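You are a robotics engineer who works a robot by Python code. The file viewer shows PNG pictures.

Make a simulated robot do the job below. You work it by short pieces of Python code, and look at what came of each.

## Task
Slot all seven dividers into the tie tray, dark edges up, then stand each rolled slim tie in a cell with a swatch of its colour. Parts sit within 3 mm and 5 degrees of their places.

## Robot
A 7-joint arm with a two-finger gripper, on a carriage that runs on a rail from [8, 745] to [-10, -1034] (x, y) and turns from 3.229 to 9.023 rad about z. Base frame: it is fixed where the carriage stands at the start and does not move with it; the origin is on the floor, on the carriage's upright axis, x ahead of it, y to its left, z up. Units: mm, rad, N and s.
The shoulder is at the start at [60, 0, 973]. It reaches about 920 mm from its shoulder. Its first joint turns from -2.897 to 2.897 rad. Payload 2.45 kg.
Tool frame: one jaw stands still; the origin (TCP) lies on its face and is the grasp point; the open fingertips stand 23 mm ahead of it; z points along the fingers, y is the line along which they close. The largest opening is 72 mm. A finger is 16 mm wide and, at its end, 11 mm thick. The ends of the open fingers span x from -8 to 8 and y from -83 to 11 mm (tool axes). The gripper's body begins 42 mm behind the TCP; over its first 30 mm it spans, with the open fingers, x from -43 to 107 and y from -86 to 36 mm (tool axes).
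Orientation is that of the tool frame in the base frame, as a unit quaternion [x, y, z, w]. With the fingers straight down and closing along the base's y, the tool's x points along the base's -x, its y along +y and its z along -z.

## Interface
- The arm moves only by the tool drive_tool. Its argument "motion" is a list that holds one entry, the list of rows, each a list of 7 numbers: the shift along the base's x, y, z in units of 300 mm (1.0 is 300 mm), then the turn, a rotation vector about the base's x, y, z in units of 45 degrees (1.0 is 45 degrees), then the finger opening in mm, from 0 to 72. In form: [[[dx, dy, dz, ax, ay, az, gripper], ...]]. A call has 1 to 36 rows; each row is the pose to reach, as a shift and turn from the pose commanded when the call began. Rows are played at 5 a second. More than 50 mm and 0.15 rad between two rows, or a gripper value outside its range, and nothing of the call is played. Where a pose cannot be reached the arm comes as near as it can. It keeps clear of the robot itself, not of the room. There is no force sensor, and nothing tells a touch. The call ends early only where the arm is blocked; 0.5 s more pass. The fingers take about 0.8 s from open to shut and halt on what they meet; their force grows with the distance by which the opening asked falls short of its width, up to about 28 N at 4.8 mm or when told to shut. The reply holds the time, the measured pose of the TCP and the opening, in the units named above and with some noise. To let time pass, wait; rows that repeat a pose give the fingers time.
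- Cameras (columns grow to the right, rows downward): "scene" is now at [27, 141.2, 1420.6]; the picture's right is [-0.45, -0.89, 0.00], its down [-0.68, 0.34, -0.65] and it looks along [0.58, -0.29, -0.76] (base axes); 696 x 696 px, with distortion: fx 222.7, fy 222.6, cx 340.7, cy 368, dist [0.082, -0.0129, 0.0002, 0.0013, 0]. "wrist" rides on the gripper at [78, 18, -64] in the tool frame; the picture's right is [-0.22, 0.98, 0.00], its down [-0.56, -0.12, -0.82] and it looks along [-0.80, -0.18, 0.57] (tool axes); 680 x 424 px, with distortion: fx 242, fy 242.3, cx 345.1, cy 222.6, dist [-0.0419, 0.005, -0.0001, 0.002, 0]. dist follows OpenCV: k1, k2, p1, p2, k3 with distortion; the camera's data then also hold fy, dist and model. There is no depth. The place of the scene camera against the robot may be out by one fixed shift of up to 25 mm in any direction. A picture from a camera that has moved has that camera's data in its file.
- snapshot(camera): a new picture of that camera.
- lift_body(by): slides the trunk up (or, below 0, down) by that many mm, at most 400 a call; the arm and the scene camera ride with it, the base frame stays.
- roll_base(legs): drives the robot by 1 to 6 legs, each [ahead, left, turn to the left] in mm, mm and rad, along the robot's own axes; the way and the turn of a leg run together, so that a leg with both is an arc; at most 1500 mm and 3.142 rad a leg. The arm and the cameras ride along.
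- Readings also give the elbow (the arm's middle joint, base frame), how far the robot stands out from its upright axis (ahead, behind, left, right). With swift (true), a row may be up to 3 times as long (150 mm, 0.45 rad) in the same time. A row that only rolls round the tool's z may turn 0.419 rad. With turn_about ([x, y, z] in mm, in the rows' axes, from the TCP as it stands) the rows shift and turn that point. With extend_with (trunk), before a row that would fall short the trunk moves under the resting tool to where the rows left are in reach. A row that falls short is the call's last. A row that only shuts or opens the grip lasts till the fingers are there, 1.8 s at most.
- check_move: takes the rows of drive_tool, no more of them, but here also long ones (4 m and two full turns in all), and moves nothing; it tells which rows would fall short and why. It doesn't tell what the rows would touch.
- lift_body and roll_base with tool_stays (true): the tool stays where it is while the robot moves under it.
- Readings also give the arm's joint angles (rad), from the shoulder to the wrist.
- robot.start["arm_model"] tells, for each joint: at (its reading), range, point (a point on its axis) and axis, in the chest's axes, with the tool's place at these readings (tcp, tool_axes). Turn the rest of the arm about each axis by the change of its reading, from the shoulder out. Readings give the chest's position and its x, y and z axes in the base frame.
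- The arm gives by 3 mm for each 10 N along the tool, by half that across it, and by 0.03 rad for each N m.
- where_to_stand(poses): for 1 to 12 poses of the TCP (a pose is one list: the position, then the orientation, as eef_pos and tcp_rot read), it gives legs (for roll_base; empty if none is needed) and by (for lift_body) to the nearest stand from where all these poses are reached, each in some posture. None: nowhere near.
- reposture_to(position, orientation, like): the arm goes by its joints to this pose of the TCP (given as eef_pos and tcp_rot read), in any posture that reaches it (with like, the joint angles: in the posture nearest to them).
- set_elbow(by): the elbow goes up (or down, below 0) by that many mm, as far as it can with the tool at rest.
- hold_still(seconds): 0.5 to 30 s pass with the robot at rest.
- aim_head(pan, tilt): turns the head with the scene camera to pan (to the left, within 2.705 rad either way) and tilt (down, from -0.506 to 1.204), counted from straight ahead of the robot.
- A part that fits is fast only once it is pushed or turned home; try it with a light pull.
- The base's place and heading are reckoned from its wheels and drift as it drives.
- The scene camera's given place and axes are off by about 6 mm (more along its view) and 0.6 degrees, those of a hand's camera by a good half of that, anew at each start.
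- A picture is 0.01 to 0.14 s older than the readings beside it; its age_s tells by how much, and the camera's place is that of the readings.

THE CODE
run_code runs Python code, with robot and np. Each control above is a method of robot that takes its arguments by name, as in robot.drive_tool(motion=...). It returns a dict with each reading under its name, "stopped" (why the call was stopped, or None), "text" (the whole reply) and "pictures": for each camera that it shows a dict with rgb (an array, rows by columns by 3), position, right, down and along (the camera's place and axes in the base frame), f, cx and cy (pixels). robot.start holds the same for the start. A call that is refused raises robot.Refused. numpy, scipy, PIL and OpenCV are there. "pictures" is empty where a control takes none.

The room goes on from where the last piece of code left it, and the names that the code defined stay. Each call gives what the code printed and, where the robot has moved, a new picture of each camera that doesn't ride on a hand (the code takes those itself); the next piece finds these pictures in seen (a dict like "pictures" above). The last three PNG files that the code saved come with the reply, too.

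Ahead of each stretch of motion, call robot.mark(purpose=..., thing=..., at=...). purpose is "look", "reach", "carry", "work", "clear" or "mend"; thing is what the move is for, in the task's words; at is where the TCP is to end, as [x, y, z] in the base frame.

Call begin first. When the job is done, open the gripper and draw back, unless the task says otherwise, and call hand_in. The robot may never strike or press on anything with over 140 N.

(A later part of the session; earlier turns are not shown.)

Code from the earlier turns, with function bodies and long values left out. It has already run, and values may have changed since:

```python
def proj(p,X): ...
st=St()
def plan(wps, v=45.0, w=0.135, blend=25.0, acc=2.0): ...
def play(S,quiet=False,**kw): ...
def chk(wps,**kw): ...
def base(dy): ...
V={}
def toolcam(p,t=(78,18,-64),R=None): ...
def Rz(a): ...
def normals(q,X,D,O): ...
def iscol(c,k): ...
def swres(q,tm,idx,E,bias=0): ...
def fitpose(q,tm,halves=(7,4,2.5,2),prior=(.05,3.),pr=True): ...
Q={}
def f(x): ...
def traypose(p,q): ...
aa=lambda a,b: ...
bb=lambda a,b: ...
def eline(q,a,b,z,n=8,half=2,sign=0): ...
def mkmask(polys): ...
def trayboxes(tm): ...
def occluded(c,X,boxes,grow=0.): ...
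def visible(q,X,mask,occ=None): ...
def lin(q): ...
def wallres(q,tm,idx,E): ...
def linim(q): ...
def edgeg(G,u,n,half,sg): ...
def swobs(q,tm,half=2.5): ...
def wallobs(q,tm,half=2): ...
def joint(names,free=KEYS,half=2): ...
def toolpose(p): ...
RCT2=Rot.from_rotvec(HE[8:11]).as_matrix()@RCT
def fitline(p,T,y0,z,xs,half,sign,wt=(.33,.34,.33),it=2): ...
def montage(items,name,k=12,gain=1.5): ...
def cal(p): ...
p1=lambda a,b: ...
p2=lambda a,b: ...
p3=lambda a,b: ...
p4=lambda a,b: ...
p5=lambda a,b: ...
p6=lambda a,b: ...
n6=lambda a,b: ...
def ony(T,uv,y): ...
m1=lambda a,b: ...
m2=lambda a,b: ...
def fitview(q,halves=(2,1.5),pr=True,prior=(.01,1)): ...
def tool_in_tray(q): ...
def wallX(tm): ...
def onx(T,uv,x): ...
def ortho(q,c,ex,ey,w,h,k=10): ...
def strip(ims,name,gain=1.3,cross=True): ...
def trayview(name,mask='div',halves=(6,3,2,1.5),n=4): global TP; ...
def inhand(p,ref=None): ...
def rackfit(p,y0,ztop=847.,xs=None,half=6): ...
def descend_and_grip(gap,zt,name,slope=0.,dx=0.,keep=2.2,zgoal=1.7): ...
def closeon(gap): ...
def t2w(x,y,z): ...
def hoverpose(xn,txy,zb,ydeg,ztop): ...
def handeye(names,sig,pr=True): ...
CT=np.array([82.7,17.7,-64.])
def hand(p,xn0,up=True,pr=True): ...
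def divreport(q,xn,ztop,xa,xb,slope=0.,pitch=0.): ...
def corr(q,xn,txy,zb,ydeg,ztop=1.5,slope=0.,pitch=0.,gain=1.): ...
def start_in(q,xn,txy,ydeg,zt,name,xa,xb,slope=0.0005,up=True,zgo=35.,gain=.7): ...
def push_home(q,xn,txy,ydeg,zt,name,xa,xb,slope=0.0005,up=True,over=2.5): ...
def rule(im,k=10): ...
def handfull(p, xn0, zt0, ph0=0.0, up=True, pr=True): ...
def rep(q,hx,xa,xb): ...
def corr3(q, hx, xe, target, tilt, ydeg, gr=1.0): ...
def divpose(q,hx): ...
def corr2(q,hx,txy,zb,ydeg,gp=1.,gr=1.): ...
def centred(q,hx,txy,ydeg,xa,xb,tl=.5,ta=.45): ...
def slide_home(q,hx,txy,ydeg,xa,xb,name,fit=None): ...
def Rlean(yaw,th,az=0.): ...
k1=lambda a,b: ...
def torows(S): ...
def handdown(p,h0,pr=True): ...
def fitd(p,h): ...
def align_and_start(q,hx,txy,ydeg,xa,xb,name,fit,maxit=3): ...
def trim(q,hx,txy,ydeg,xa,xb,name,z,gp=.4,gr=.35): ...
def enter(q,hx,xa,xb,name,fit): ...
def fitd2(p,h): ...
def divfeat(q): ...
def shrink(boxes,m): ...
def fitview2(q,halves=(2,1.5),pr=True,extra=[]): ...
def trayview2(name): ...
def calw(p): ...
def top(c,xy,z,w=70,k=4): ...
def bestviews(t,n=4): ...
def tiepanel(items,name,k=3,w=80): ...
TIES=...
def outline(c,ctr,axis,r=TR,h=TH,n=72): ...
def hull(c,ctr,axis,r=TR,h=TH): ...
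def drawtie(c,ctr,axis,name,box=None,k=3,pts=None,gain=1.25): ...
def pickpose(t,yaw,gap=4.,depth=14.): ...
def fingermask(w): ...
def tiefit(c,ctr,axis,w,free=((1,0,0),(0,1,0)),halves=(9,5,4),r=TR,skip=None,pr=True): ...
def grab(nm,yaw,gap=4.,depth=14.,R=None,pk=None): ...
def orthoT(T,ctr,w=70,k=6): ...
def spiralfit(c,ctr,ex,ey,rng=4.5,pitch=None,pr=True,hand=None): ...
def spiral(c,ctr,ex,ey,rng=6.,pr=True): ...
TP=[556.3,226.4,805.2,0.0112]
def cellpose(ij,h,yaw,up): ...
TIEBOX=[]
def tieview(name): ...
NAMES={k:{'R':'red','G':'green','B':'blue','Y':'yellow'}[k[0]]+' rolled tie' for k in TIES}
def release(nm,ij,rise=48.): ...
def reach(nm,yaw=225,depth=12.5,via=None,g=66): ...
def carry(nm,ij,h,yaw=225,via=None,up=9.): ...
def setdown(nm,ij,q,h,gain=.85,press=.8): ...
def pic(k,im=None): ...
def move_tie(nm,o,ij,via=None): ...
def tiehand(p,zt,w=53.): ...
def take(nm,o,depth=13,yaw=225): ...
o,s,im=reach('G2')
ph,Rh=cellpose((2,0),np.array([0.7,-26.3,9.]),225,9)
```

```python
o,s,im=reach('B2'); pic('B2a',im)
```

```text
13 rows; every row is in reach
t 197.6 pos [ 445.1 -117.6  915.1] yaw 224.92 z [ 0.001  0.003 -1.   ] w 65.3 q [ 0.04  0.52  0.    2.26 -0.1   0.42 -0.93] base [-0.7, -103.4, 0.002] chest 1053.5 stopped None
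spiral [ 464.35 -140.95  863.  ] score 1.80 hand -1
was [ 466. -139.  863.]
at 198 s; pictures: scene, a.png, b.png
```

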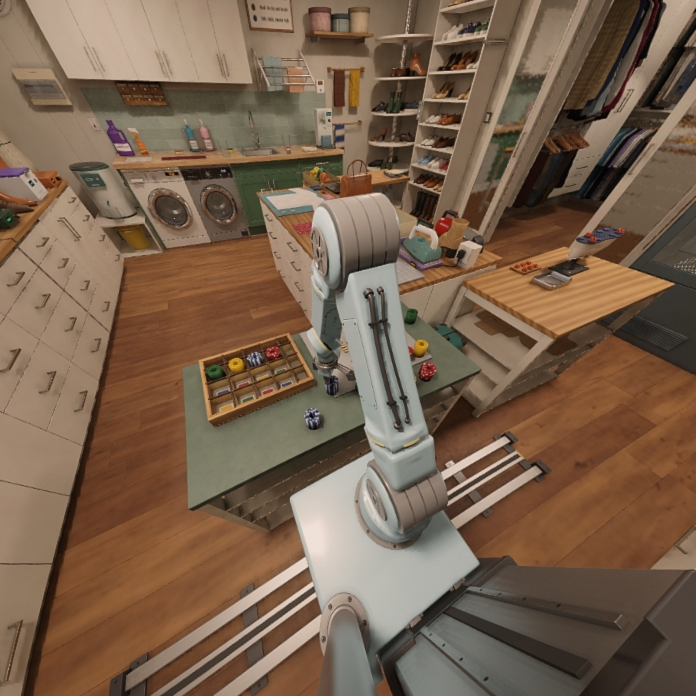

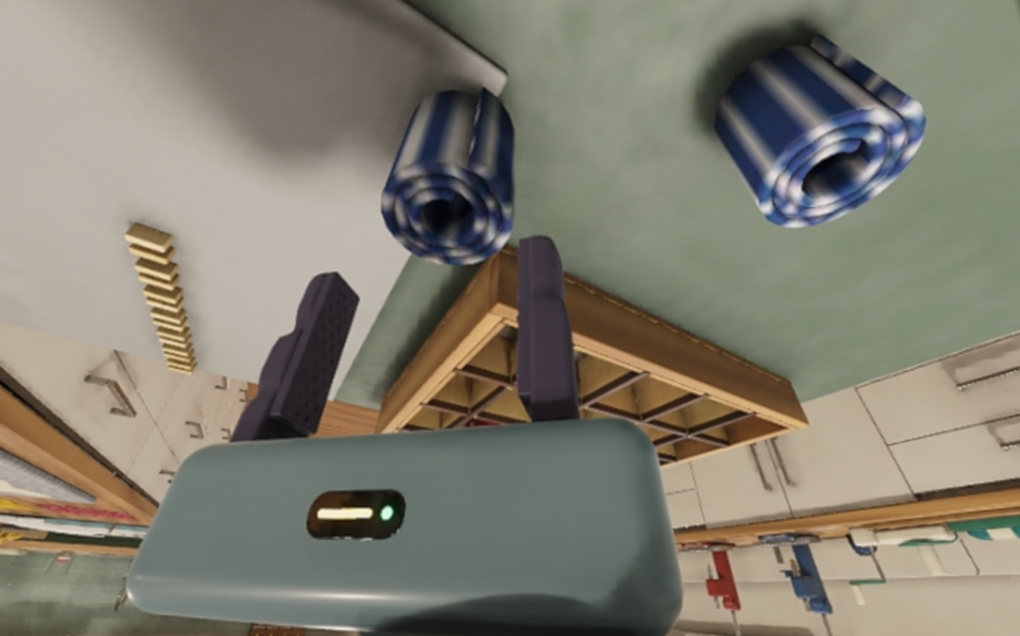

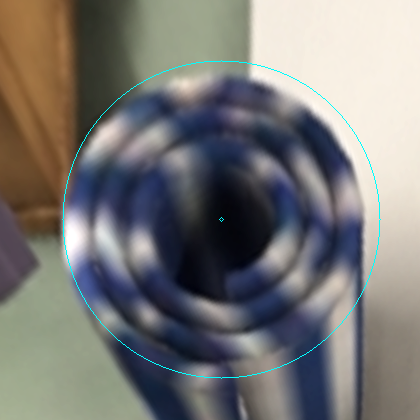

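```python
move_tie('B2',o,(1,0))
```

```text
t 199.1 pos [ 444.2 -121.1  873.3] yaw 224.92 z [ 0.001  0.003 -1.   ] w 52.0 q [ 0.05  0.63  0.01  2.27 -0.08  0.29 -0.9 ] base [-0.7, -103.4, 0.002] chest 1053.5 stopped None
spiral [ -0.3  -26.45   9.3 ] score 1.76 hand -1
in hand [  0.42 -26.     8.66]
zt 9.3
17 rows; every row is in reach
t 202.9 pos [611.9 246.1 881.2] yaw 225.54 z [-0.003  0.003 -1.   ] w 52.0 q [-0.57  1.04 -0.02  1.16 -0.27  1.1  -0.54] base [-0.7, -103.4, 0.002] chest 1053.9 stopped None
n 21 76 61 mad 0.058 dx [-0.31  0.34 -0.57] dr [ 0.3 -2.6 -1.7] div offs [ 0.33  0.36 -0.02 -0.    0.    0.    0.  ]
tray at [558.2 225.9 805.5] [-2.9 -0.9  9.5]
spiral [  0.45 -26.15   8.66] score 1.82 hand -1
in hand [  0.69 -26.     8.45]
tie top in tray, from cell centre [-0.68  0.23  6.97] axis [-0.004  0.003 -1.   ]
d [ 0.84 -0.44 -9.54]
t 203.9 pos [612.3 246.4 874.9] yaw 225.54 z [-0.001  0.002 -1.   ] w 52.0 q [-0.57  1.06 -0.02  1.15 -0.27  1.09 -0.54] base [-0.7, -103.4, 0.002] chest 1054.0 stopped None
n 21 60 57 mad 0.074 dx [0.05 0.06 0.01] dr [-0.5  0.4  0.3] div offs [ 0.43  0.44 -0.51 -0.45  0.    0.    0.  ]
tray at [556.9 226.5 804.7] [-4.  -0.4  7.6]
spiral [  0.6  -26.     8.45] score 1.82 hand -1
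in hand [  0.6  -26.     8.45]
set: from cell centre [0.45 0.21 1.36] axis [-0.004  0.006 -1.   ] lag [-0.2 -0.1 -1.5]
t 205.7 pos [607.8 248.1 923.5] yaw 225.43 z [ 0.004  0.002 -1.   ] w 66.1 q [-0.58  0.98 -0.03  1.16 -0.3   1.17 -0.56] base [-0.7, -103.4, 0.002] chest 1053.9 stopped None
n 17 72 91 mad 0.054 dx [-0.1  -0.46  0.34] dr [1.4 1.  2.8] div offs [ 0.06  0.14 -0.07 -0.46 -0.12  0.    0.  ]
tray at [558.  225.9 804.2] [-1.8 -1.3  5.6]
spiral [74.95  0.15 60.1 ] score 1.86 hand -1
standing, from cell centre [1.95 0.15]
at 206 s; pictures: scene, a.png, b.png
```

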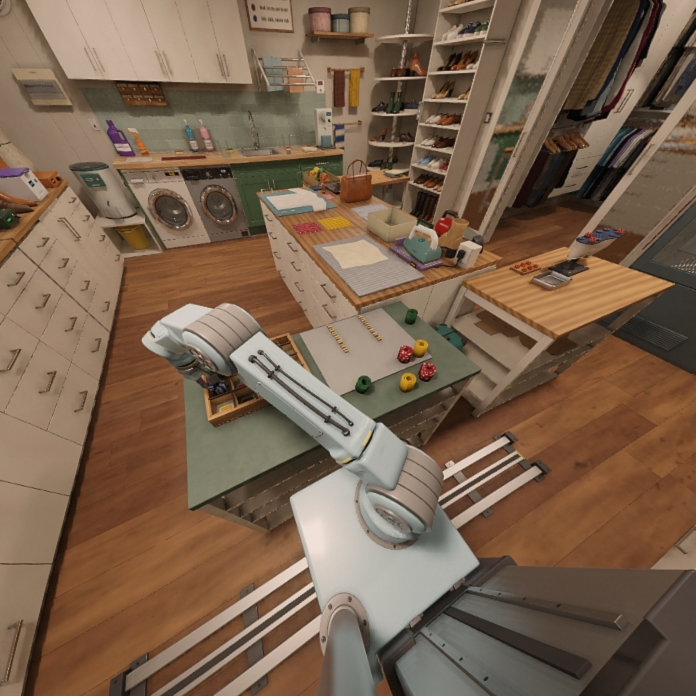

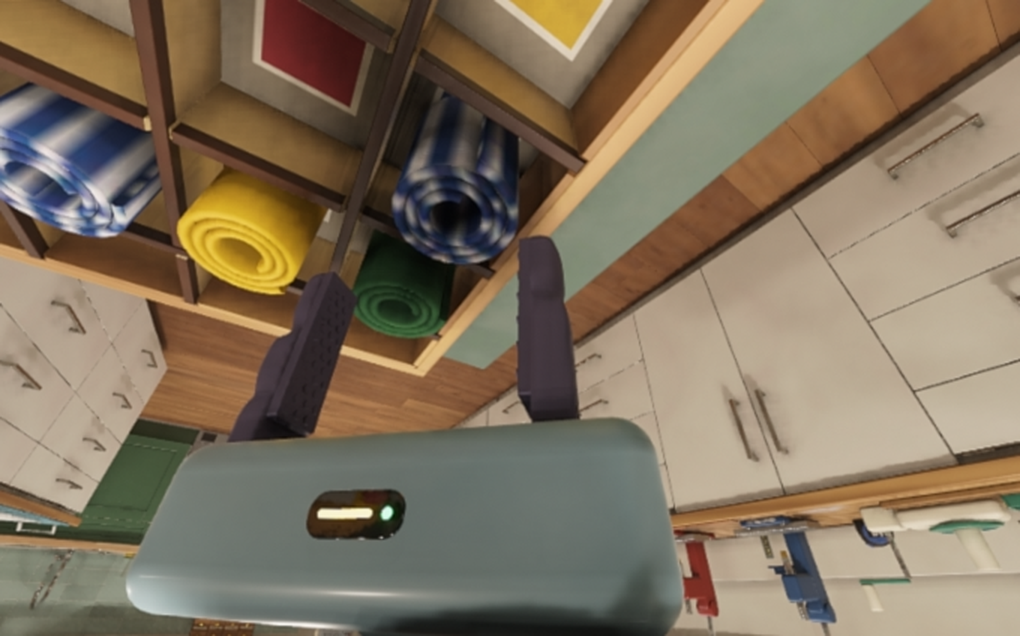

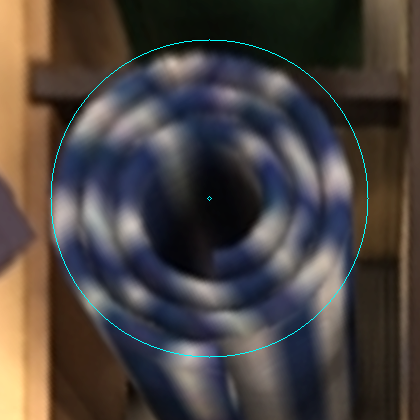

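```python
ZT=60.5; COFF=np.array([0,.8,0])
o,s,im=reach('R2'); pic('R2a',im)
```

```text
19 rows; every row is in reach
t 210.0 pos [ 443.8 -453.6  916.4] yaw 225.18 z [ 0.003 -0.001 -1.   ] w 66.1 q [ 0.77  0.72  0.05  1.78 -0.24  0.74 -1.68] base [-0.7, -103.4, 0.002] chest 1055.1 stopped None
spiral [ 466.25 -475.75  863.  ] score 1.66 hand -1
was [ 465.5 -475.   863. ]
at 210 s; pictures: scene, a.png, b.png
```

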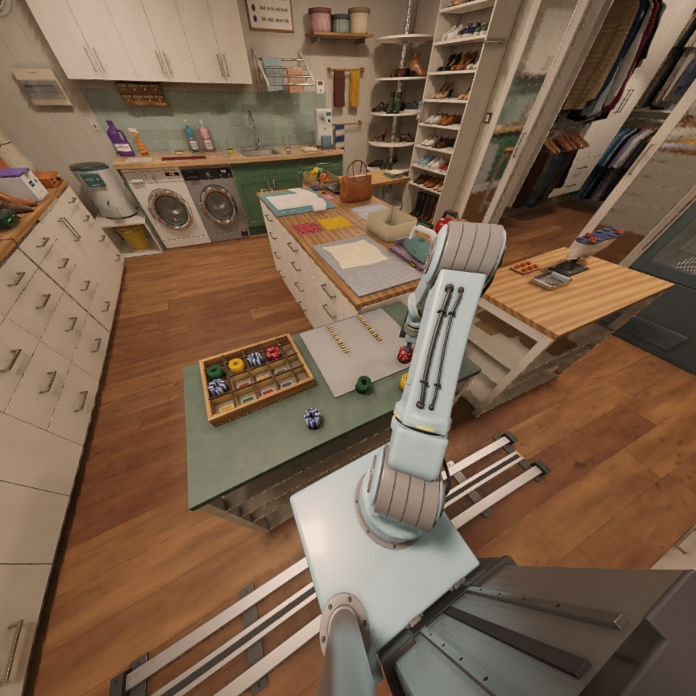

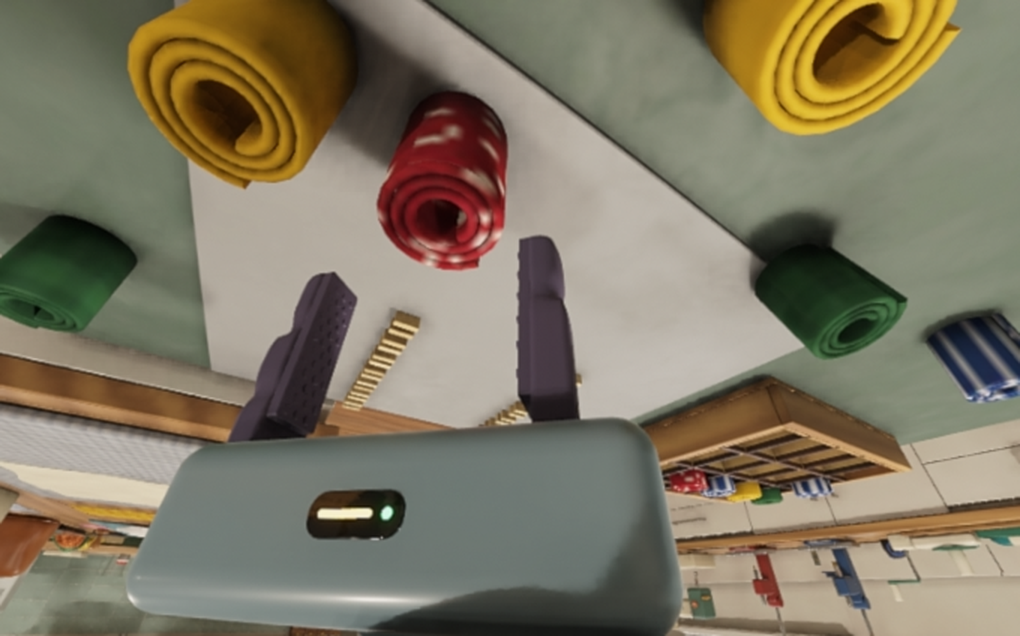

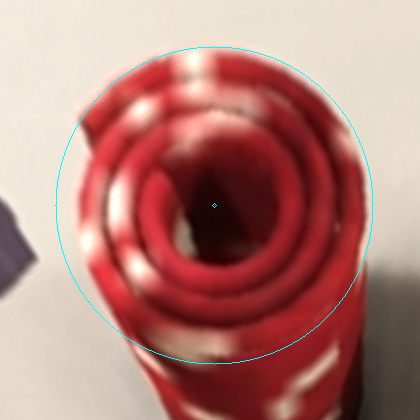

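```python
move_tie('R2',o,(1,1))
```

```text
t 211.4 pos [ 446.  -458.3  873.5] yaw 224.92 z [ 0.002  0.001 -1.   ] w 51.2 q [ 0.77  0.8   0.05  1.77 -0.23  0.65 -1.64] base [-0.7, -103.4, 0.002] chest 1055.1 stopped None
spiral [ -1.5 -26.2   9.5] score 1.89 hand -1
in hand [ -0.52 -25.6    8.65]
zt 9.5
22 rows; every row is in reach
t 216.1 pos [612.8 172.4 884. ] yaw 225.39 z [ 0.002  0.001 -1.   ] w 51.2 q [-0.44  0.96  0.03  1.36 -0.29  0.96 -0.56] base [-0.7, -103.4, 0.002] chest 1054.8 stopped None
n 25 80 118 mad 0.071 dx [-0.05 -0.03 -0.07] dr [ 0.4 -0.4 -0. ] div offs [ 0.32 -0.09  0.5   0.52 -0.13  0.    0.  ]
tray at [557.7 225.3 805.3] [ 0.1  0.6 10.5]
spiral [ -0.6  -25.75   8.65] score 1.92 hand -1
in hand [ -0.36 -25.6    8.43]
tie top in tray, from cell centre [-0.41 -0.18  9.41] axis [-0.001  0.    -1.   ]
d [ 0.92  0.09 -9.56]
t 217.2 pos [611.1 174.6 874.9] yaw 225.39 z [ 0.002  0.001 -1.   ] w 51.2 q [-0.45  0.97  0.03  1.36 -0.29  0.95 -0.55] base [-0.7, -103.4, 0.002] chest 1054.8 stopped None
n 28 46 114 mad 0.098 dx [-0.24  0.41  0.01] dr [-1.3 -0.1 -1.9] div offs [ 0.11 -0.29  0.11  0.06 -0.36  0.    0.  ]
tray at [558.5 226.  805.1] [-2.  -0.1  9.4]
spiral [ -0.3  -25.6    8.43] score 1.93 hand -1
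in hand [ -0.3  -25.6    8.43]
set: from cell centre [-0.65  0.61 -0.  ] axis [ 0.002  0.001 -1.   ] lag [ 1.3 -2.  -1.1]
t 219.1 pos [610.6 175.2 922.5] yaw 225.43 z [-0.001  0.002 -1.   ] w 65.6 q [-0.45  0.9   0.03  1.35 -0.31  1.04 -0.59] base [-0.7, -103.4, 0.002] chest 1054.8 stopped None
n 23 100 135 mad 0.073 dx [-0.21  0.1  -0.12] dr [ 0.  -0.8 -0.8] div offs [ 0.12  0.02  0.37 -0.09 -0.09 -0.    0.  ]
tray at [556.7 225.3 805.4] [-1.2  1.2  7.4]
spiral [ 73.6 -72.1  60.5] score 2.05 hand -1
standing, from cell centre [0.6 0.9]
at 219 s; pictures: scene, a.png, b.png
```

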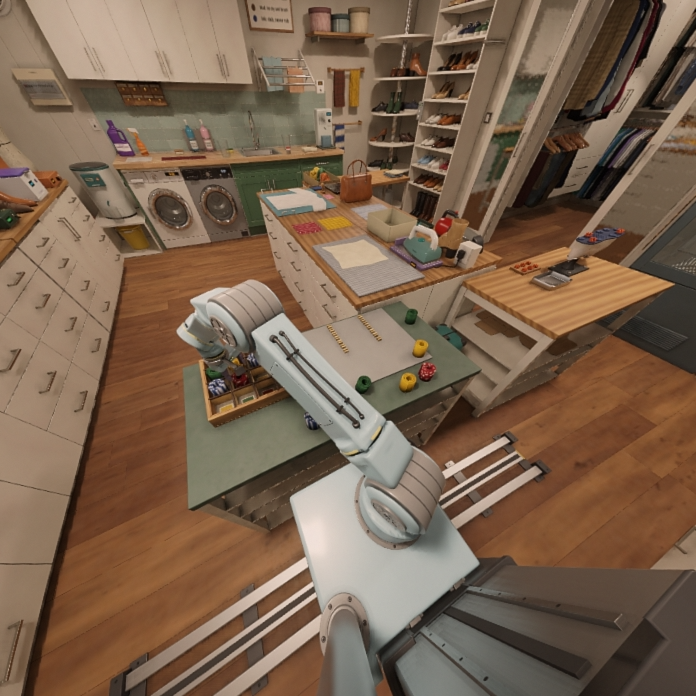

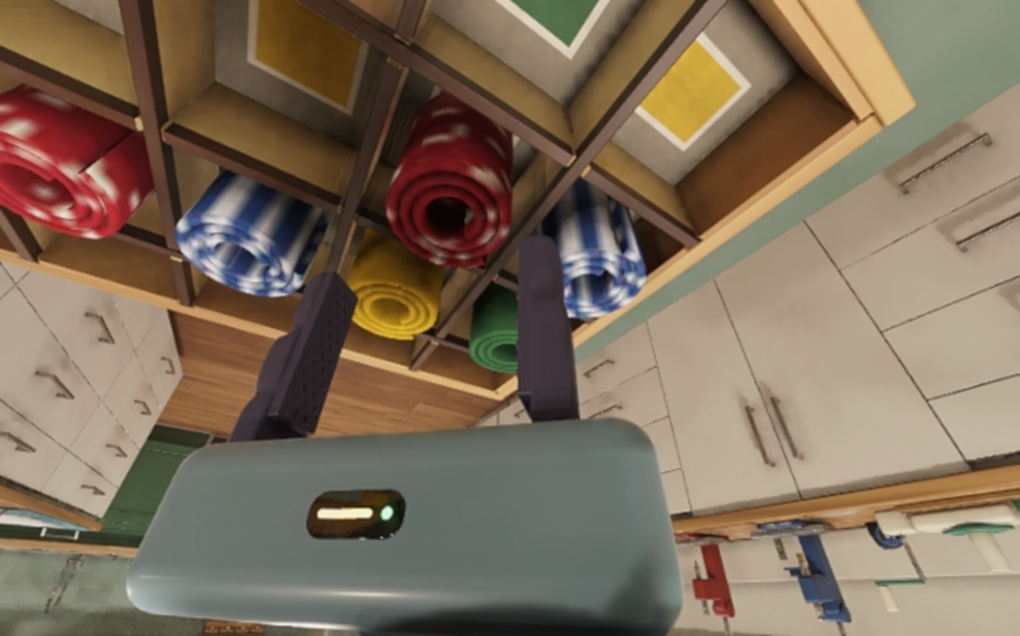

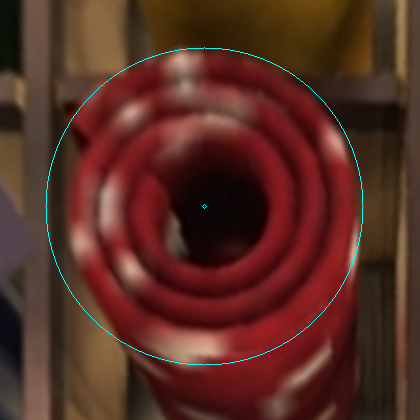

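```python
o,s,im=reach('Y2'); pic('Y2a',im)
```

```text
19 rows; every row is in reach
t 223.4 pos [ 445.4 -527.3  914.2] yaw 224.92 z [-0.003  0.001 -1.   ] w 65.6 q [ 0.88  0.82  0.08  1.56 -0.32  0.9  -1.79] base [-0.7, -103.4, 0.002] chest 1055.1 stopped None
spiral [ 466.1  -549.35  863.  ] score 1.59 hand -1
was [ 467. -551.  863.]
at 223 s; pictures: scene, a.png, b.png
```

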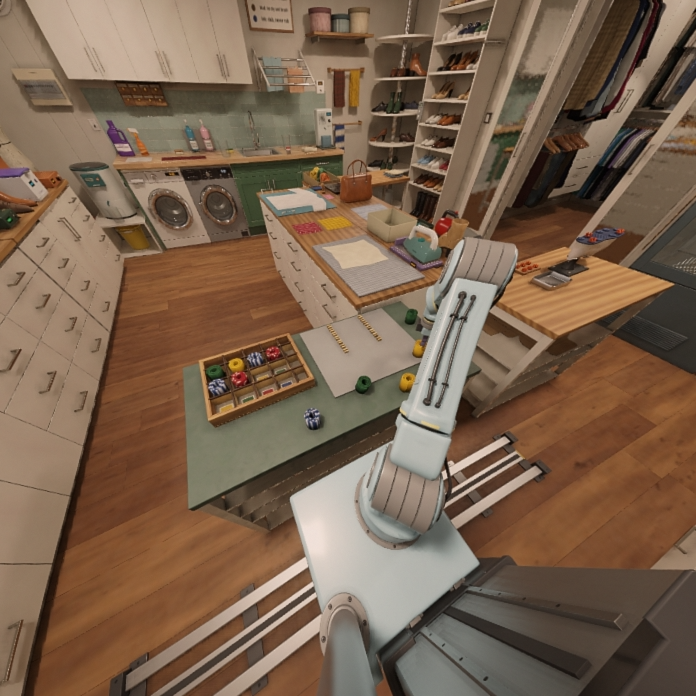

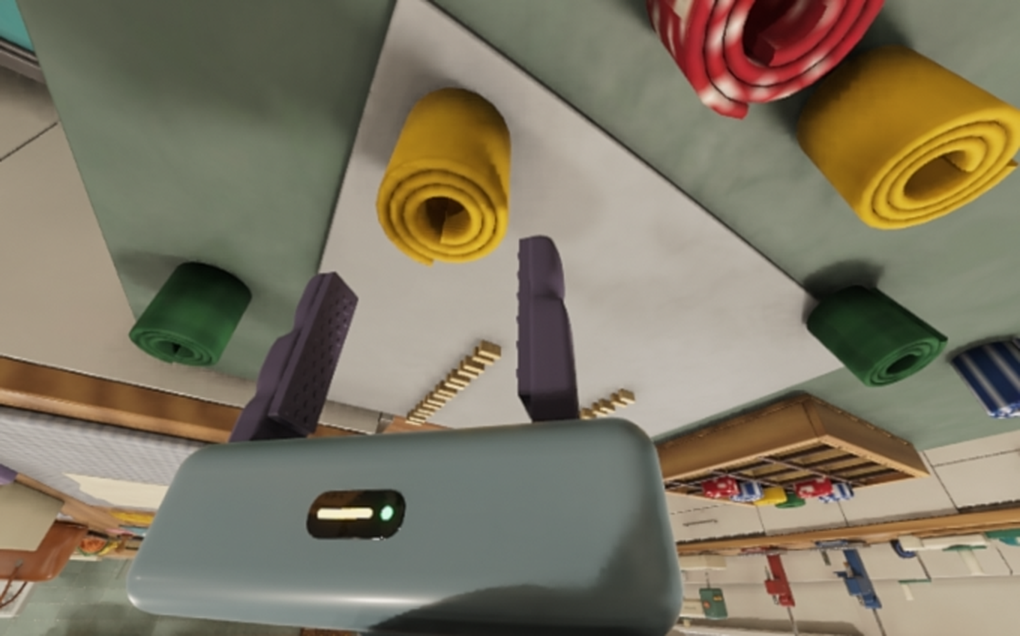

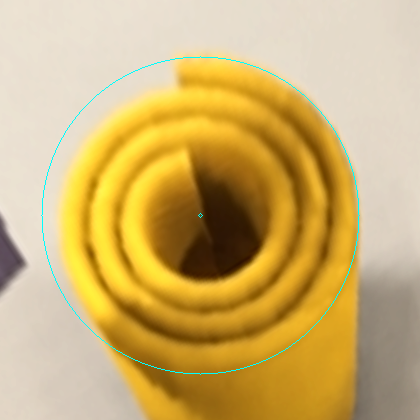

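```python
move_tie('Y2',o,(1,2))
```

```text
t 225.0 pos [ 446.7 -530.4  872.3] yaw 224.92 z [-0.003  0.003 -1.   ] w 52.7 q [ 0.88  0.9   0.08  1.55 -0.31  0.81 -1.76] base [-0.7, -103.4, 0.002] chest 1055.0 stopped None
spiral [  0.6 -26.5   8.3] score 1.87 hand -1
in hand [  0.84 -26.35   8.09]
zt 8.3
22 rows; every row is in reach
t 229.9 pos [613.8 102.  882.5] yaw 225.43 z [-0.002  0.004 -1.   ] w 52.7 q [-0.31  0.9   0.06  1.49 -0.3   0.88 -0.62] base [-0.7, -103.4, 0.002] chest 1054.6 stopped None
n 26 71 148 mad 0.074 dx [-0.13 -0.05 -0.15] dr [ 0.6 -0.8 -0.2] div offs [-0.01 -0.36  0.27  0.57  0.03 -0.17 -0.08]
tray at [555.9 225.8 805.4] [-0.2 -0.2 10.3]
spiral [  0.75 -26.2    8.09] score 2.04 hand -1
in hand [  0.51 -26.35   8.3 ]
tie top in tray, from cell centre [0.2  0.89 7.22] axis [-0.004  0.    -1.   ]
d [ 0.31 -0.35 -8.32]
t 230.9 pos [613.8 100.5 874.5] yaw 225.43 z [-0.002  0.004 -1.   ] w 52.7 q [-0.31  0.92  0.06  1.49 -0.3   0.86 -0.61] base [-0.7, -103.4, 0.002] chest 1054.6 stopped None
n 26 48 151 mad 0.084 dx [-0.25 -0.09 -0.31] dr [ 1.4 -1.8 -0.4] div offs [-0.03 -0.43  0.2   0.54  0.38 -0.08 -0.06]
tray at [557.7 223.6 804.2] [-0.6  0.8  8.3]
spiral [  0.6  -26.35   8.3 ] score 2.05 hand -1
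in hand [  0.6  -26.35   8.3 ]
set: from cell centre [-0.15  0.91 -0.31] axis [-0.003  0.    -1.   ] lag [-0.8  0.2 -0. ]
t 233.3 pos [612.2 103.  923.9] yaw 225.65 z [ 0.004  0.002 -1.   ] w 66.2 q [-0.32  0.83  0.06  1.49 -0.32  0.96 -0.64] base [-0.7, -103.4, 0.002] chest 1054.6 stopped None
n 31 129 195 mad 0.077 dx [ 0.03 -0.12 -0.01] dr [0.3 0.  0.2] div offs [ 0.08 -0.08  0.42  0.58  0.01 -0.61  0.05]
tray at [558.6 226.9 805.6] [-1.5 -0.6  9.2]
spiral [  73.6 -145.4   60.5] score 2.14 hand -1
standing, from cell centre [0.6 0.6]
at 233 s; pictures: scene, a.png, b.png
```

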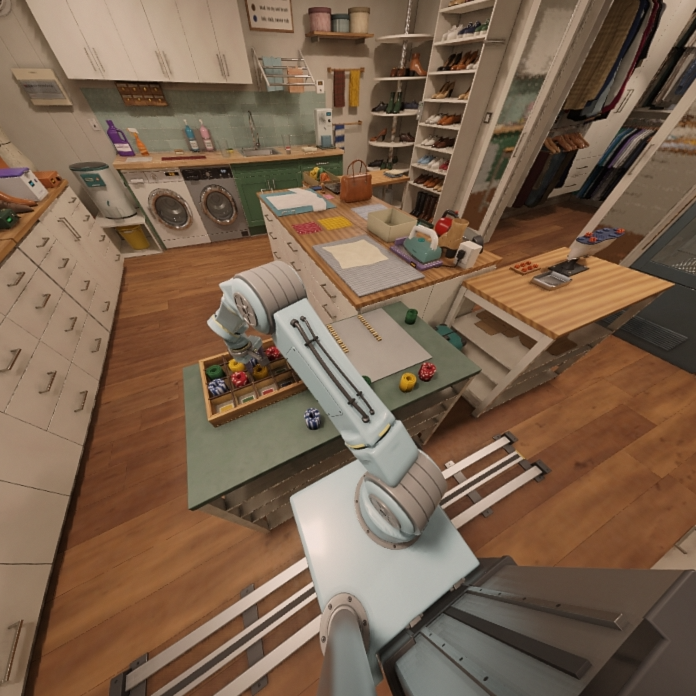

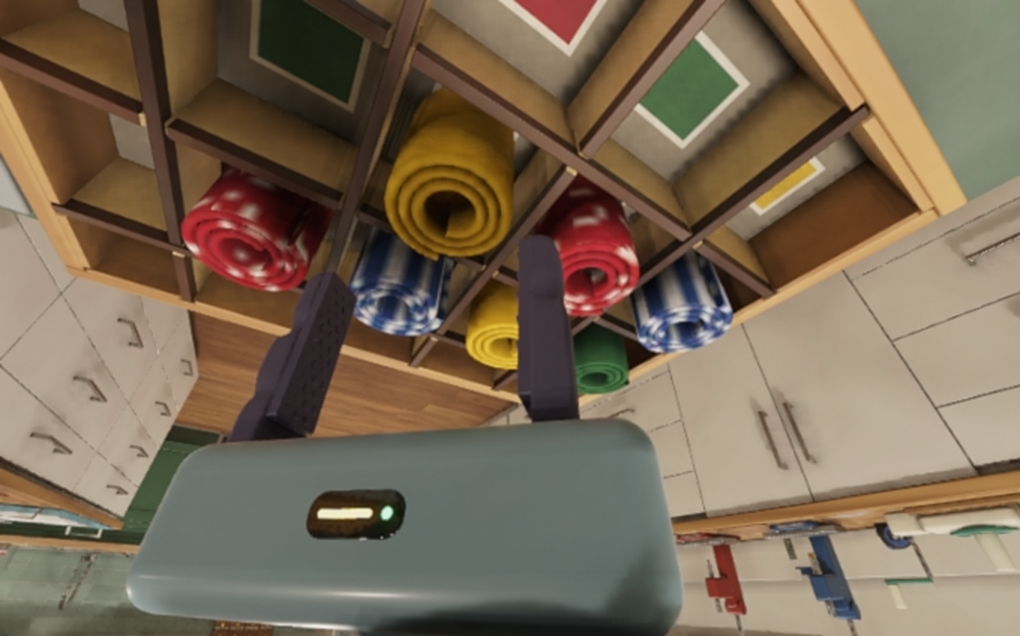

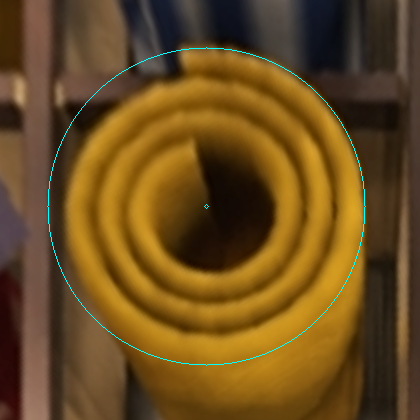

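```python
COFF=np.array([0,.3,0])
o,s,im=reach('Y1'); pic('Y1a',im)
```

```text
15 rows; every row is in reach
t 236.8 pos [ 328.1 -379.4  909.2] yaw 225.18 z [ 0.003 -0.001 -1.   ] w 66.2 q [ 0.9   0.54  0.12  2.26 -0.28  0.39 -1.51] base [-0.7, -103.4, 0.002] chest 1055.3 stopped None
spiral [ 347.2  -401.25  856.  ] score 1.63 hand -1
was [ 349.  -400.5  856. ]
at 237 s; pictures: scene, a.png, b.png
```

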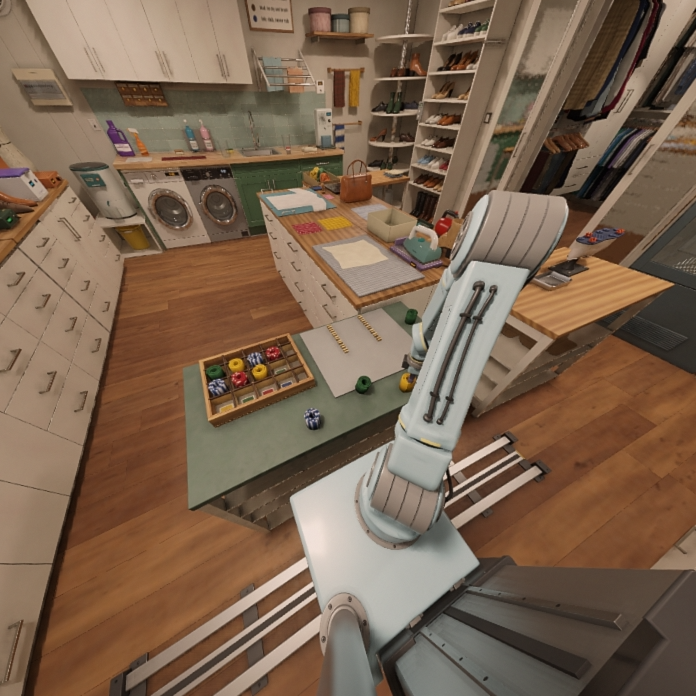

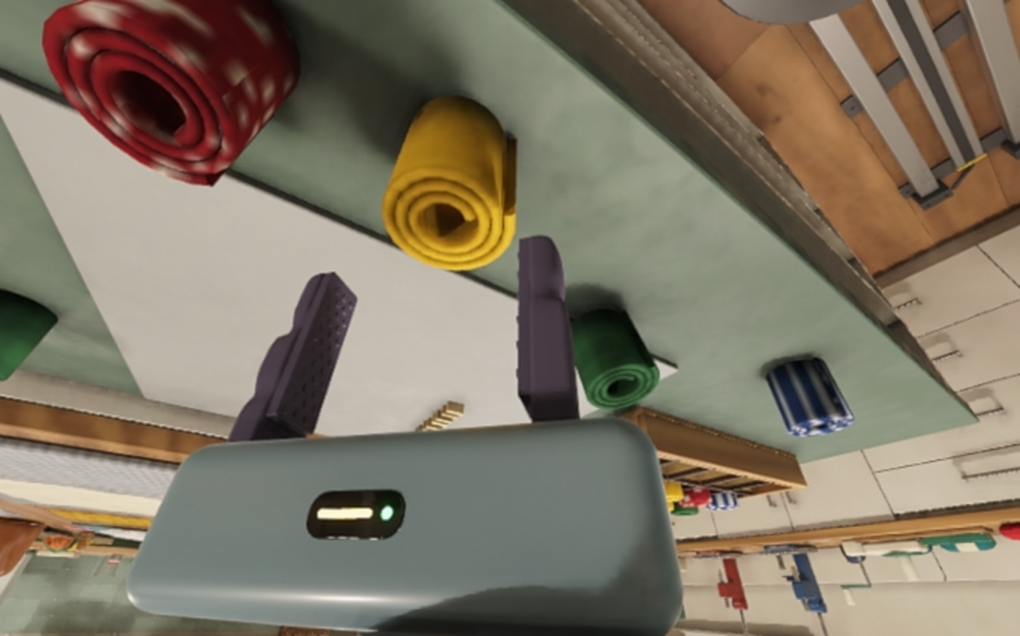

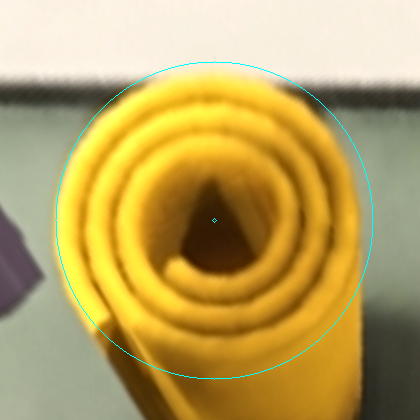

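```python
move_tie('Y1',o,(0,0))
```

```text
t 238.2 pos [ 327.7 -383.1  867.1] yaw 225.18 z [ 0.002  0.001 -1.   ] w 52.6 q [ 0.88  0.65  0.09  2.26 -0.28  0.28 -1.46] base [-0.7, -103.4, 0.002] chest 1055.3 stopped None
spiral [ -0.3  -25.85  10.1 ] score 1.76 hand -1
in hand [ -1.03 -26.3   10.75]
zt 10.1
23 rows; every row is in reach
t 243.1 pos [538.  243.5 884.7] yaw 225.65 z [ 0.001 -0.002 -1.   ] w 52.6 q [-0.54  0.9   0.14  1.49 -0.39  0.89 -0.29] base [-0.7, -103.4, 0.002] chest 1055.3 stopped None
n 11 29 43 mad 0.036 dx [0.37 2.28 0.49] dr [-17.    6.8   5.8] div offs [ 0.33  0.    0.29 -0.21  0.    0.    0.  ]
tray at [558.8 226.8 804.7] [-3.5 -1.7  6.1]
spiral [ -1.05 -26.15  10.75] score 2.01 hand -1
in hand [ -1.29 -26.3   10.97]
tie top in tray, from cell centre [-1.2  -1.66  9.09] axis [-0.005  0.    -1.   ]
d [  1.53   1.06 -10.64]
t 244.3 pos [538.5 247.1 876.8] yaw 225.65 z [ 0.003 -0.001 -1.   ] w 52.6 q [-0.55  0.92  0.13  1.48 -0.39  0.88 -0.28] base [-0.7, -103.4, 0.002] chest 1055.4 stopped None
n 11 25 38 mad 0.041 dx [0.03 0.59 0.  ] dr [-5.8  1.8  3.3] div offs [ 0.23  0.    0.11 -0.22  0.    0.    0.  ]
tray at [557.5 225.9 804.3] [-2.6 -1.3  5.9]
spiral [ -1.35 -26.3   10.97] score 2.01 hand -1
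in hand [ -1.35 -26.3   10.97]
set: from cell centre [0.27 0.96 0.45] axis [-0.002  0.001 -1.   ] lag [-0.2 -1.7 -2. ]
t 246.1 pos [537.2 247.1 922.8] yaw 225.65 z [ 0.003 -0.001 -1.   ] w 65.2 q [-0.55  0.85  0.14  1.47 -0.4   0.97 -0.31] base [-0.7, -103.4, 0.002] chest 1055.3 stopped None
n 10 55 59 mad 0.073 dx [-0.11 -0.05 -0.11] dr [-0.1 -0.3  0.7] div offs [ 0.24 -0.   -0.06 -0.25  0.    0.    0.  ]
tray at [558.4 225.9 805.8] [-0.5 -2.6  7.4]
spiral [ 2.1   1.05 60.5 ] score 1.99 hand -1
standing, from cell centre [2.1  1.05]
at 246 s; pictures: scene, a.png, b.png
```

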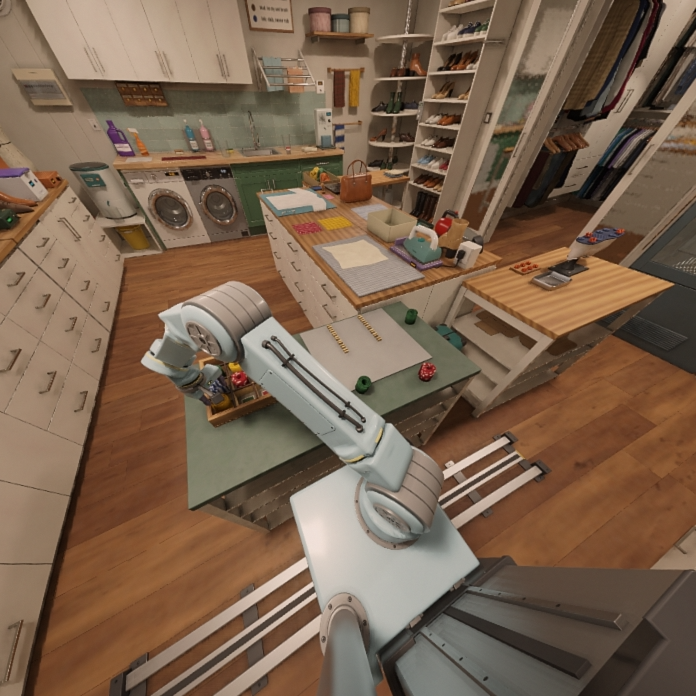

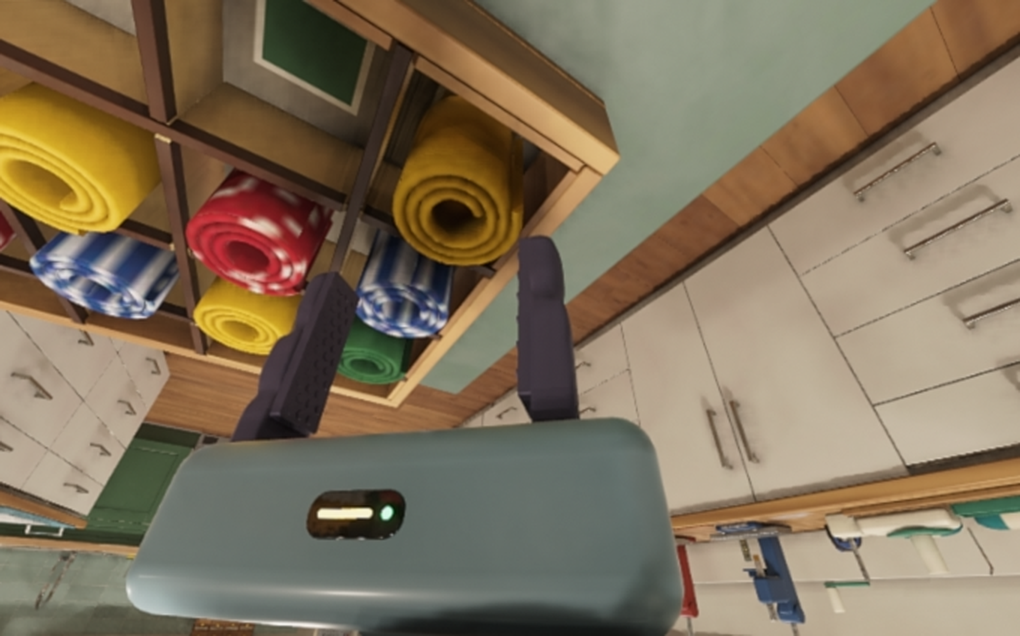

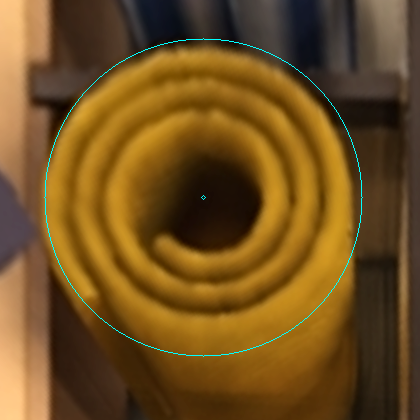

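```python
PL={'R3':(2,3),'B3':(2,2),'Y3':(2,1),'G2':(2,0),'B2':(1,0),'R2':(1,1),'Y2':(1,2),'Y1':(0,0)}
def tri_tie(nm,views,z0=60.,pr=True):
    ij=PL[nm]; c=np.array([73.*ij[0],-73.*ij[1],z0]); A=np.zeros((3,3));b=np.zeros(3); rays=[]
    for v in views:
        q=Q[v]; ring=c+np.array([[23*np.cos(a),23*np.sin(a),0] for a in np.linspace(0,6.28,12)]); u=proj(q,ring)
        if u[:,0].min()<0 or u[:,0].max()>679 or u[:,1].min()<0 or u[:,1].max()>275: continue
        d=c-q['position']; 
        if -d[2]/np.linalg.norm(d)<.5: continue
        o,s,im=spiral(q,c,(0,-1,0),(1,0,0),rng=4.5,pr=False)
        if s<1.0: continue
        d=o-q['position']; L=np.linalg.norm(d); d/=L; M=(np.eye(3)-np.outer(d,d))/(L/120)**2; A+=M; b+=M@o; rays.append((v,o,d,s))
    if len(rays)<2: print(nm,'few',[(r[0],(r[1]-c).round(1)) for r in rays]); return
    X=np.linalg.solve(A,b); print(nm,'tri',(X-[c[0],c[1],0]).round(2))
    if pr:
        for v,o,d,s in rays: print('    ',v,(o-c)[:2].round(2),'dir',(d[:2]/-d[2]).round(2),'s %.2f'%s,'res',((o+d*(X[2]-o[2])/d[2])-X)[:2].round(2))
    return X
order=list(PL)
for i,nm in enumerate(order):
    tri_tie(nm,[nm+'e']+[k+s_ for k in order[i+1:] for s_ in 'cde'])
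```

```text
R3 tri [ 0.62 -0.18 58.4 ]
     R3e [-0.3  -0.45] dir [0.76 0.21] s 1.79 res [0.3  0.06]
     B3c [-1.2   0.75] dir [ 1.12 -0.55] s 1.95 res [-0.02  0.05]
     B3d [-1.35  0.9 ] dir [ 1.22 -0.62] s 1.90 res [-0.01  0.08]
     B3e [-0.9  0.3] dir [ 0.76 -0.4 ] s 2.02 res [-0.31 -0.17]
B3 tri [ 1.36 -1.01 58.47]
     B3e [ 0.3 -1.2] dir [0.77 0.2 ] s 1.75 res [0.11 0.11]
     Y3c [-0.3  -0.15] dir [ 1.09 -0.55] s 1.71 res [0.01 0.02]
     Y3d [-0.75  0.  ] dir [ 1.25 -0.62] s 1.64 res [-0.21  0.06]
     Y3e [ 0.3 -0.6] dir [ 0.78 -0.38] s 1.80 res [ 0.13 -0.17]
Y3 tri [ 1.08 -1.51 58.34]
     Y3e [ 0.   -1.95] dir [0.78 0.22] s 2.04 res [ 0.21 -0.09]
     G2c [-0.9  -0.45] dir [ 1.06 -0.58] s 1.64 res [-0.22  0.1 ]
     G2d [-0.9  -0.45] dir [ 1.2  -0.63] s 1.54 res [-0.    0.02]
     G2e [-0.15 -1.05] dir [ 0.76 -0.38] s 1.67 res [ 0.02 -0.18]
     R2e [-1.05 -1.5 ] dir [1.37 0.2 ] s 1.02 res [0.13 0.34]
G2 tri [ 2.33  0.13 58.73]
     G2e [ 1.35 -0.15] dir [0.77 0.22] s 1.95 res [0. 0.]
     B2e [ 0.6  -0.15] dir [1.36 0.22] s 1.08 res [-0. -0.]
B2 few [('B2e', array([2. , 0.1, 0. ]))]
R2 tri [ 1.67  1.21 59.16]
     R2e [1.05 1.05] dir [0.77 0.22] s 2.04 res [0.03 0.02]
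     Y1e [0.45 1.5 ] dir [ 1.35 -0.37] s 1.04 res [-0.08 -0.02]
Y2 few [('Y2e', array([0.9, 0.6, 0. ]))]
Y1 few [('Y1e', array([2.6, 1.2, 0. ]))]
at 246 s; pictures: none, as the robot has not moved
```

```python
ZT=58.4; TR=27.0
def tiehand(p,zt,w=53.):
    T=toolcam(p,CT,RCT2); yc=-27.4; o,s,im=spiral(T,(0,yc,zt),(0,1,0),(1,0,0))
    k=(CT[1]-yc)/(CT[1]-o[1]); k=1+.7*(k-1); h=CT+(o-CT)*k; print('in hand',h.round(2)); return h,im
def regrip(nm,ij,off,q,hz=11.5,gap=3.5):
    pt,Rt=tool_in_tray(q); c=np.array([73.*ij[0]+off[0],-73.*ij[1]+off[1],ZT]); tg=c+Rt[:,1]*(27.4+gap)+[0,0,hz]
    lag=st.p-np.array(st.last['eef_pos']); pk=st.p+Rz(TP[3])@(tg-pt)-.6*lag; R=st.R; print('pk',pk.round(1),'lag',lag.round(1))
    robot.mark(purpose='mend',thing=NAMES[nm],at=[float(a) for a in pk])
    far=np.linalg.norm((pk-st.p)[:2])>15
    wps=([(np.r_[pk[:2],st.p[2]],R,63,35)] if far else [])+[(pk+[0,0,22],R,63,20),(pk,R,63,14)]
    S=plan(wps,acc=1.5); pc=pk-R[:,1]*(gap-.8); S+=[(pk*.5+pc*.5,R,57.),(pc,R,40.),(pc,R,40.)]
    r=play(S); 
    for b in list(TIEBOX):
        if abs((b[0][0]+b[1][0])/2-73*ij[0])<1 and abs((b[0][1]+b[1][1])/2+73*ij[1])<1: TIEBOX.remove(b)
    q2=tieview(nm+'f'); pt,Rt=tool_in_tray(q2); T=toolcam(V[nm+'f'],CT,RCT2)
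    h,s,im=spiral(T,(0,-27.4,pt[2]-ZT),(0,1,0),(1,0,0)); e=pt+Rt@h-[73*ij[0],-73*ij[1],ZT]; print('gripped, from centre',e.round(2))
    return q2,h,e
q2,h,e=regrip('Y1',(0,0),(3.5,1.6),Q['Y1e']); pic('Y1f')
```

```text
pk [539.2 251.2 874.6] lag [-0.3 -0.3  0. ]
t 247.8 pos [539.7 251.2 878. ] yaw 225.65 z [ 0.001 -0.002 -1.   ] w 53.0 q [-0.55  0.93  0.14  1.46 -0.39  0.89 -0.28] base [-0.7, -103.4, 0.002] chest 1055.4 stopped None
n 11 24 47 mad 0.047 dx [0.07 0.08 0.03] dr [-1.   0.8  0.9] div offs [ 0.01  0.   -0.31 -0.32  0.    0.    0.  ]
tray at [557.  225.8 805.3] [-0.1 -2.   7.8]
spiral [  0.3  -28.    13.56] score 1.94 hand -1
gripped, from centre [ 2.24  3.6  -0.1 ]
at 248 s; pictures: scene, a.png
```

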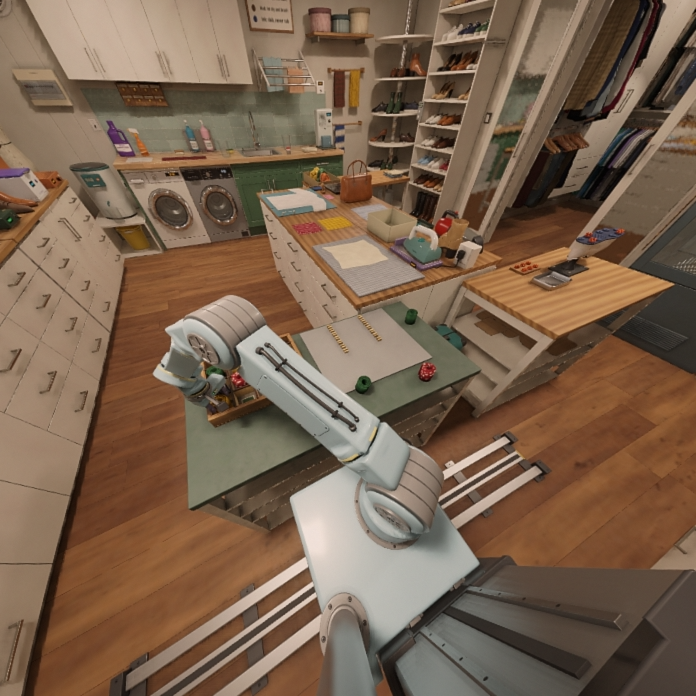

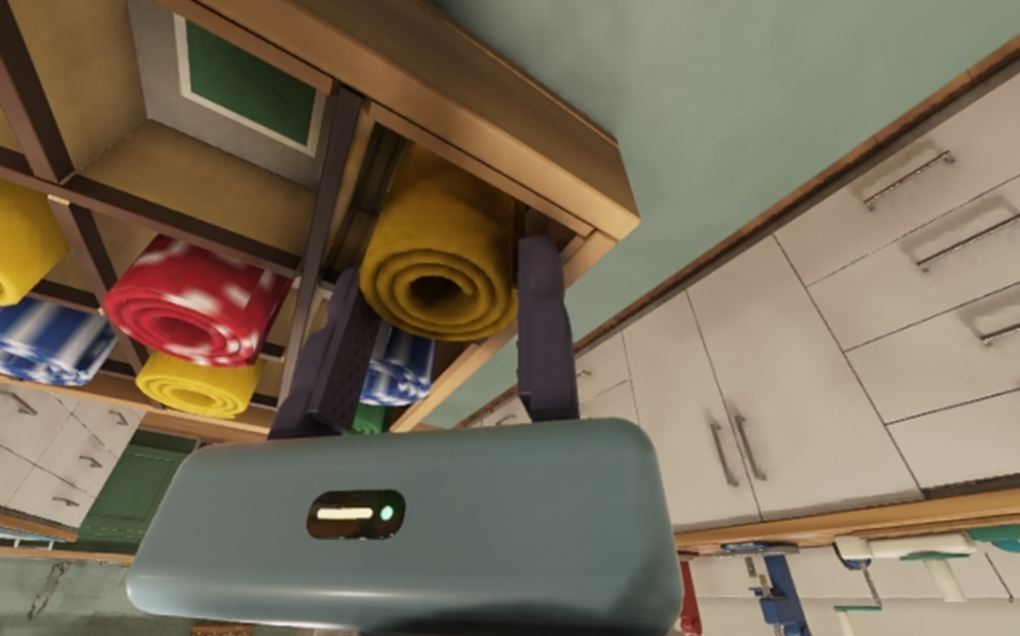

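```python
def shift(nm,ij,h,e):
    lag=st.p-np.array(st.last['eef_pos']); d=-(Rz(TP[3])@e+.5*lag); d[2]=0; z0=st.last['eef_pos'][2]; p=st.p.copy(); R=st.R; print('d',d.round(2))
    pe=np.r_[(p+d)[:2],z0-1.3]; robot.mark(purpose='mend',thing=NAMES[nm],at=[float(a) for a in pe])
    S=[(np.r_[(p+.2*d)[:2],z0+2.5],R,40.),(np.r_[(p+.7*d)[:2],z0+3.5],R,40.),(np.r_[(p+d)[:2],z0+1.5],R,40.),(pe,R,40.)]
    r=play(S); q2=tieview(nm+'g'); pt,Rt=tool_in_tray(q2); h2,s,im=spiral(toolcam(V[nm+'g'],CT,RCT2),h,(0,1,0),(1,0,0))
    e=pt+Rt@h2-[73*ij[0],-73*ij[1],ZT]; print('set, from centre',e.round(2),'lag',(st.p-r['eef_pos']).round(1)); return q2,h2,e
q2,h,e=shift('Y1',(0,0),h,e)
if np.hypot(*e[:2])<2 and abs(e[2])<1.6:
    q3,im1=release('Y1',(0,0),rise=36); pic('Y1e',im1)
```

```text
d [-2.92 -2.66  0.  ]
t 249.0 pos [538.3 247.  877.7] yaw 225.54 z [-0.002 -0.001 -1.   ] w 53.0 q [-0.55  0.92  0.13  1.48 -0.39  0.88 -0.28] base [-0.7, -103.4, 0.002] chest 1055.3 stopped None
n 11 23 39 mad 0.032 dx [-0.01 -0.01 -0.06] dr [-1.3  0.6  2. ] div offs [ 0.04  0.   -0.19 -0.26  0.    0.    0.  ]
tray at [557.8 227.7 804.6] [ 0.9 -1.   7.2]
spiral [  0.3  -28.    13.56] score 1.93 hand -1
set, from centre [-0.08  0.63  0.04] lag [-0.1 -0.4 -1. ]
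t 251.2 pos [537.1 247.1 913.5] yaw 225.43 z [-0.001 -0.003 -1.   ] w 65.7 q [-0.55  0.86  0.14  1.48 -0.4   0.95 -0.3 ] base [-0.7, -103.4, 0.002] chest 1055.3 stopped None
n 10 53 53 mad 0.058 dx [-0.14 -0.11 -0.09] dr [ 0.1 -0.3  0.7] div offs [ 0.12 -0.   -0.04 -0.28  0.    0.    0.  ]
tray at [557.4 227.5 806. ] [-1.1 -1.4  7.6]
spiral [-0.15 -0.   58.4 ] score 1.98 hand -1
standing, from cell centre [-0.15 -0.  ]
at 251 s; pictures: scene, a.png, b.png
```

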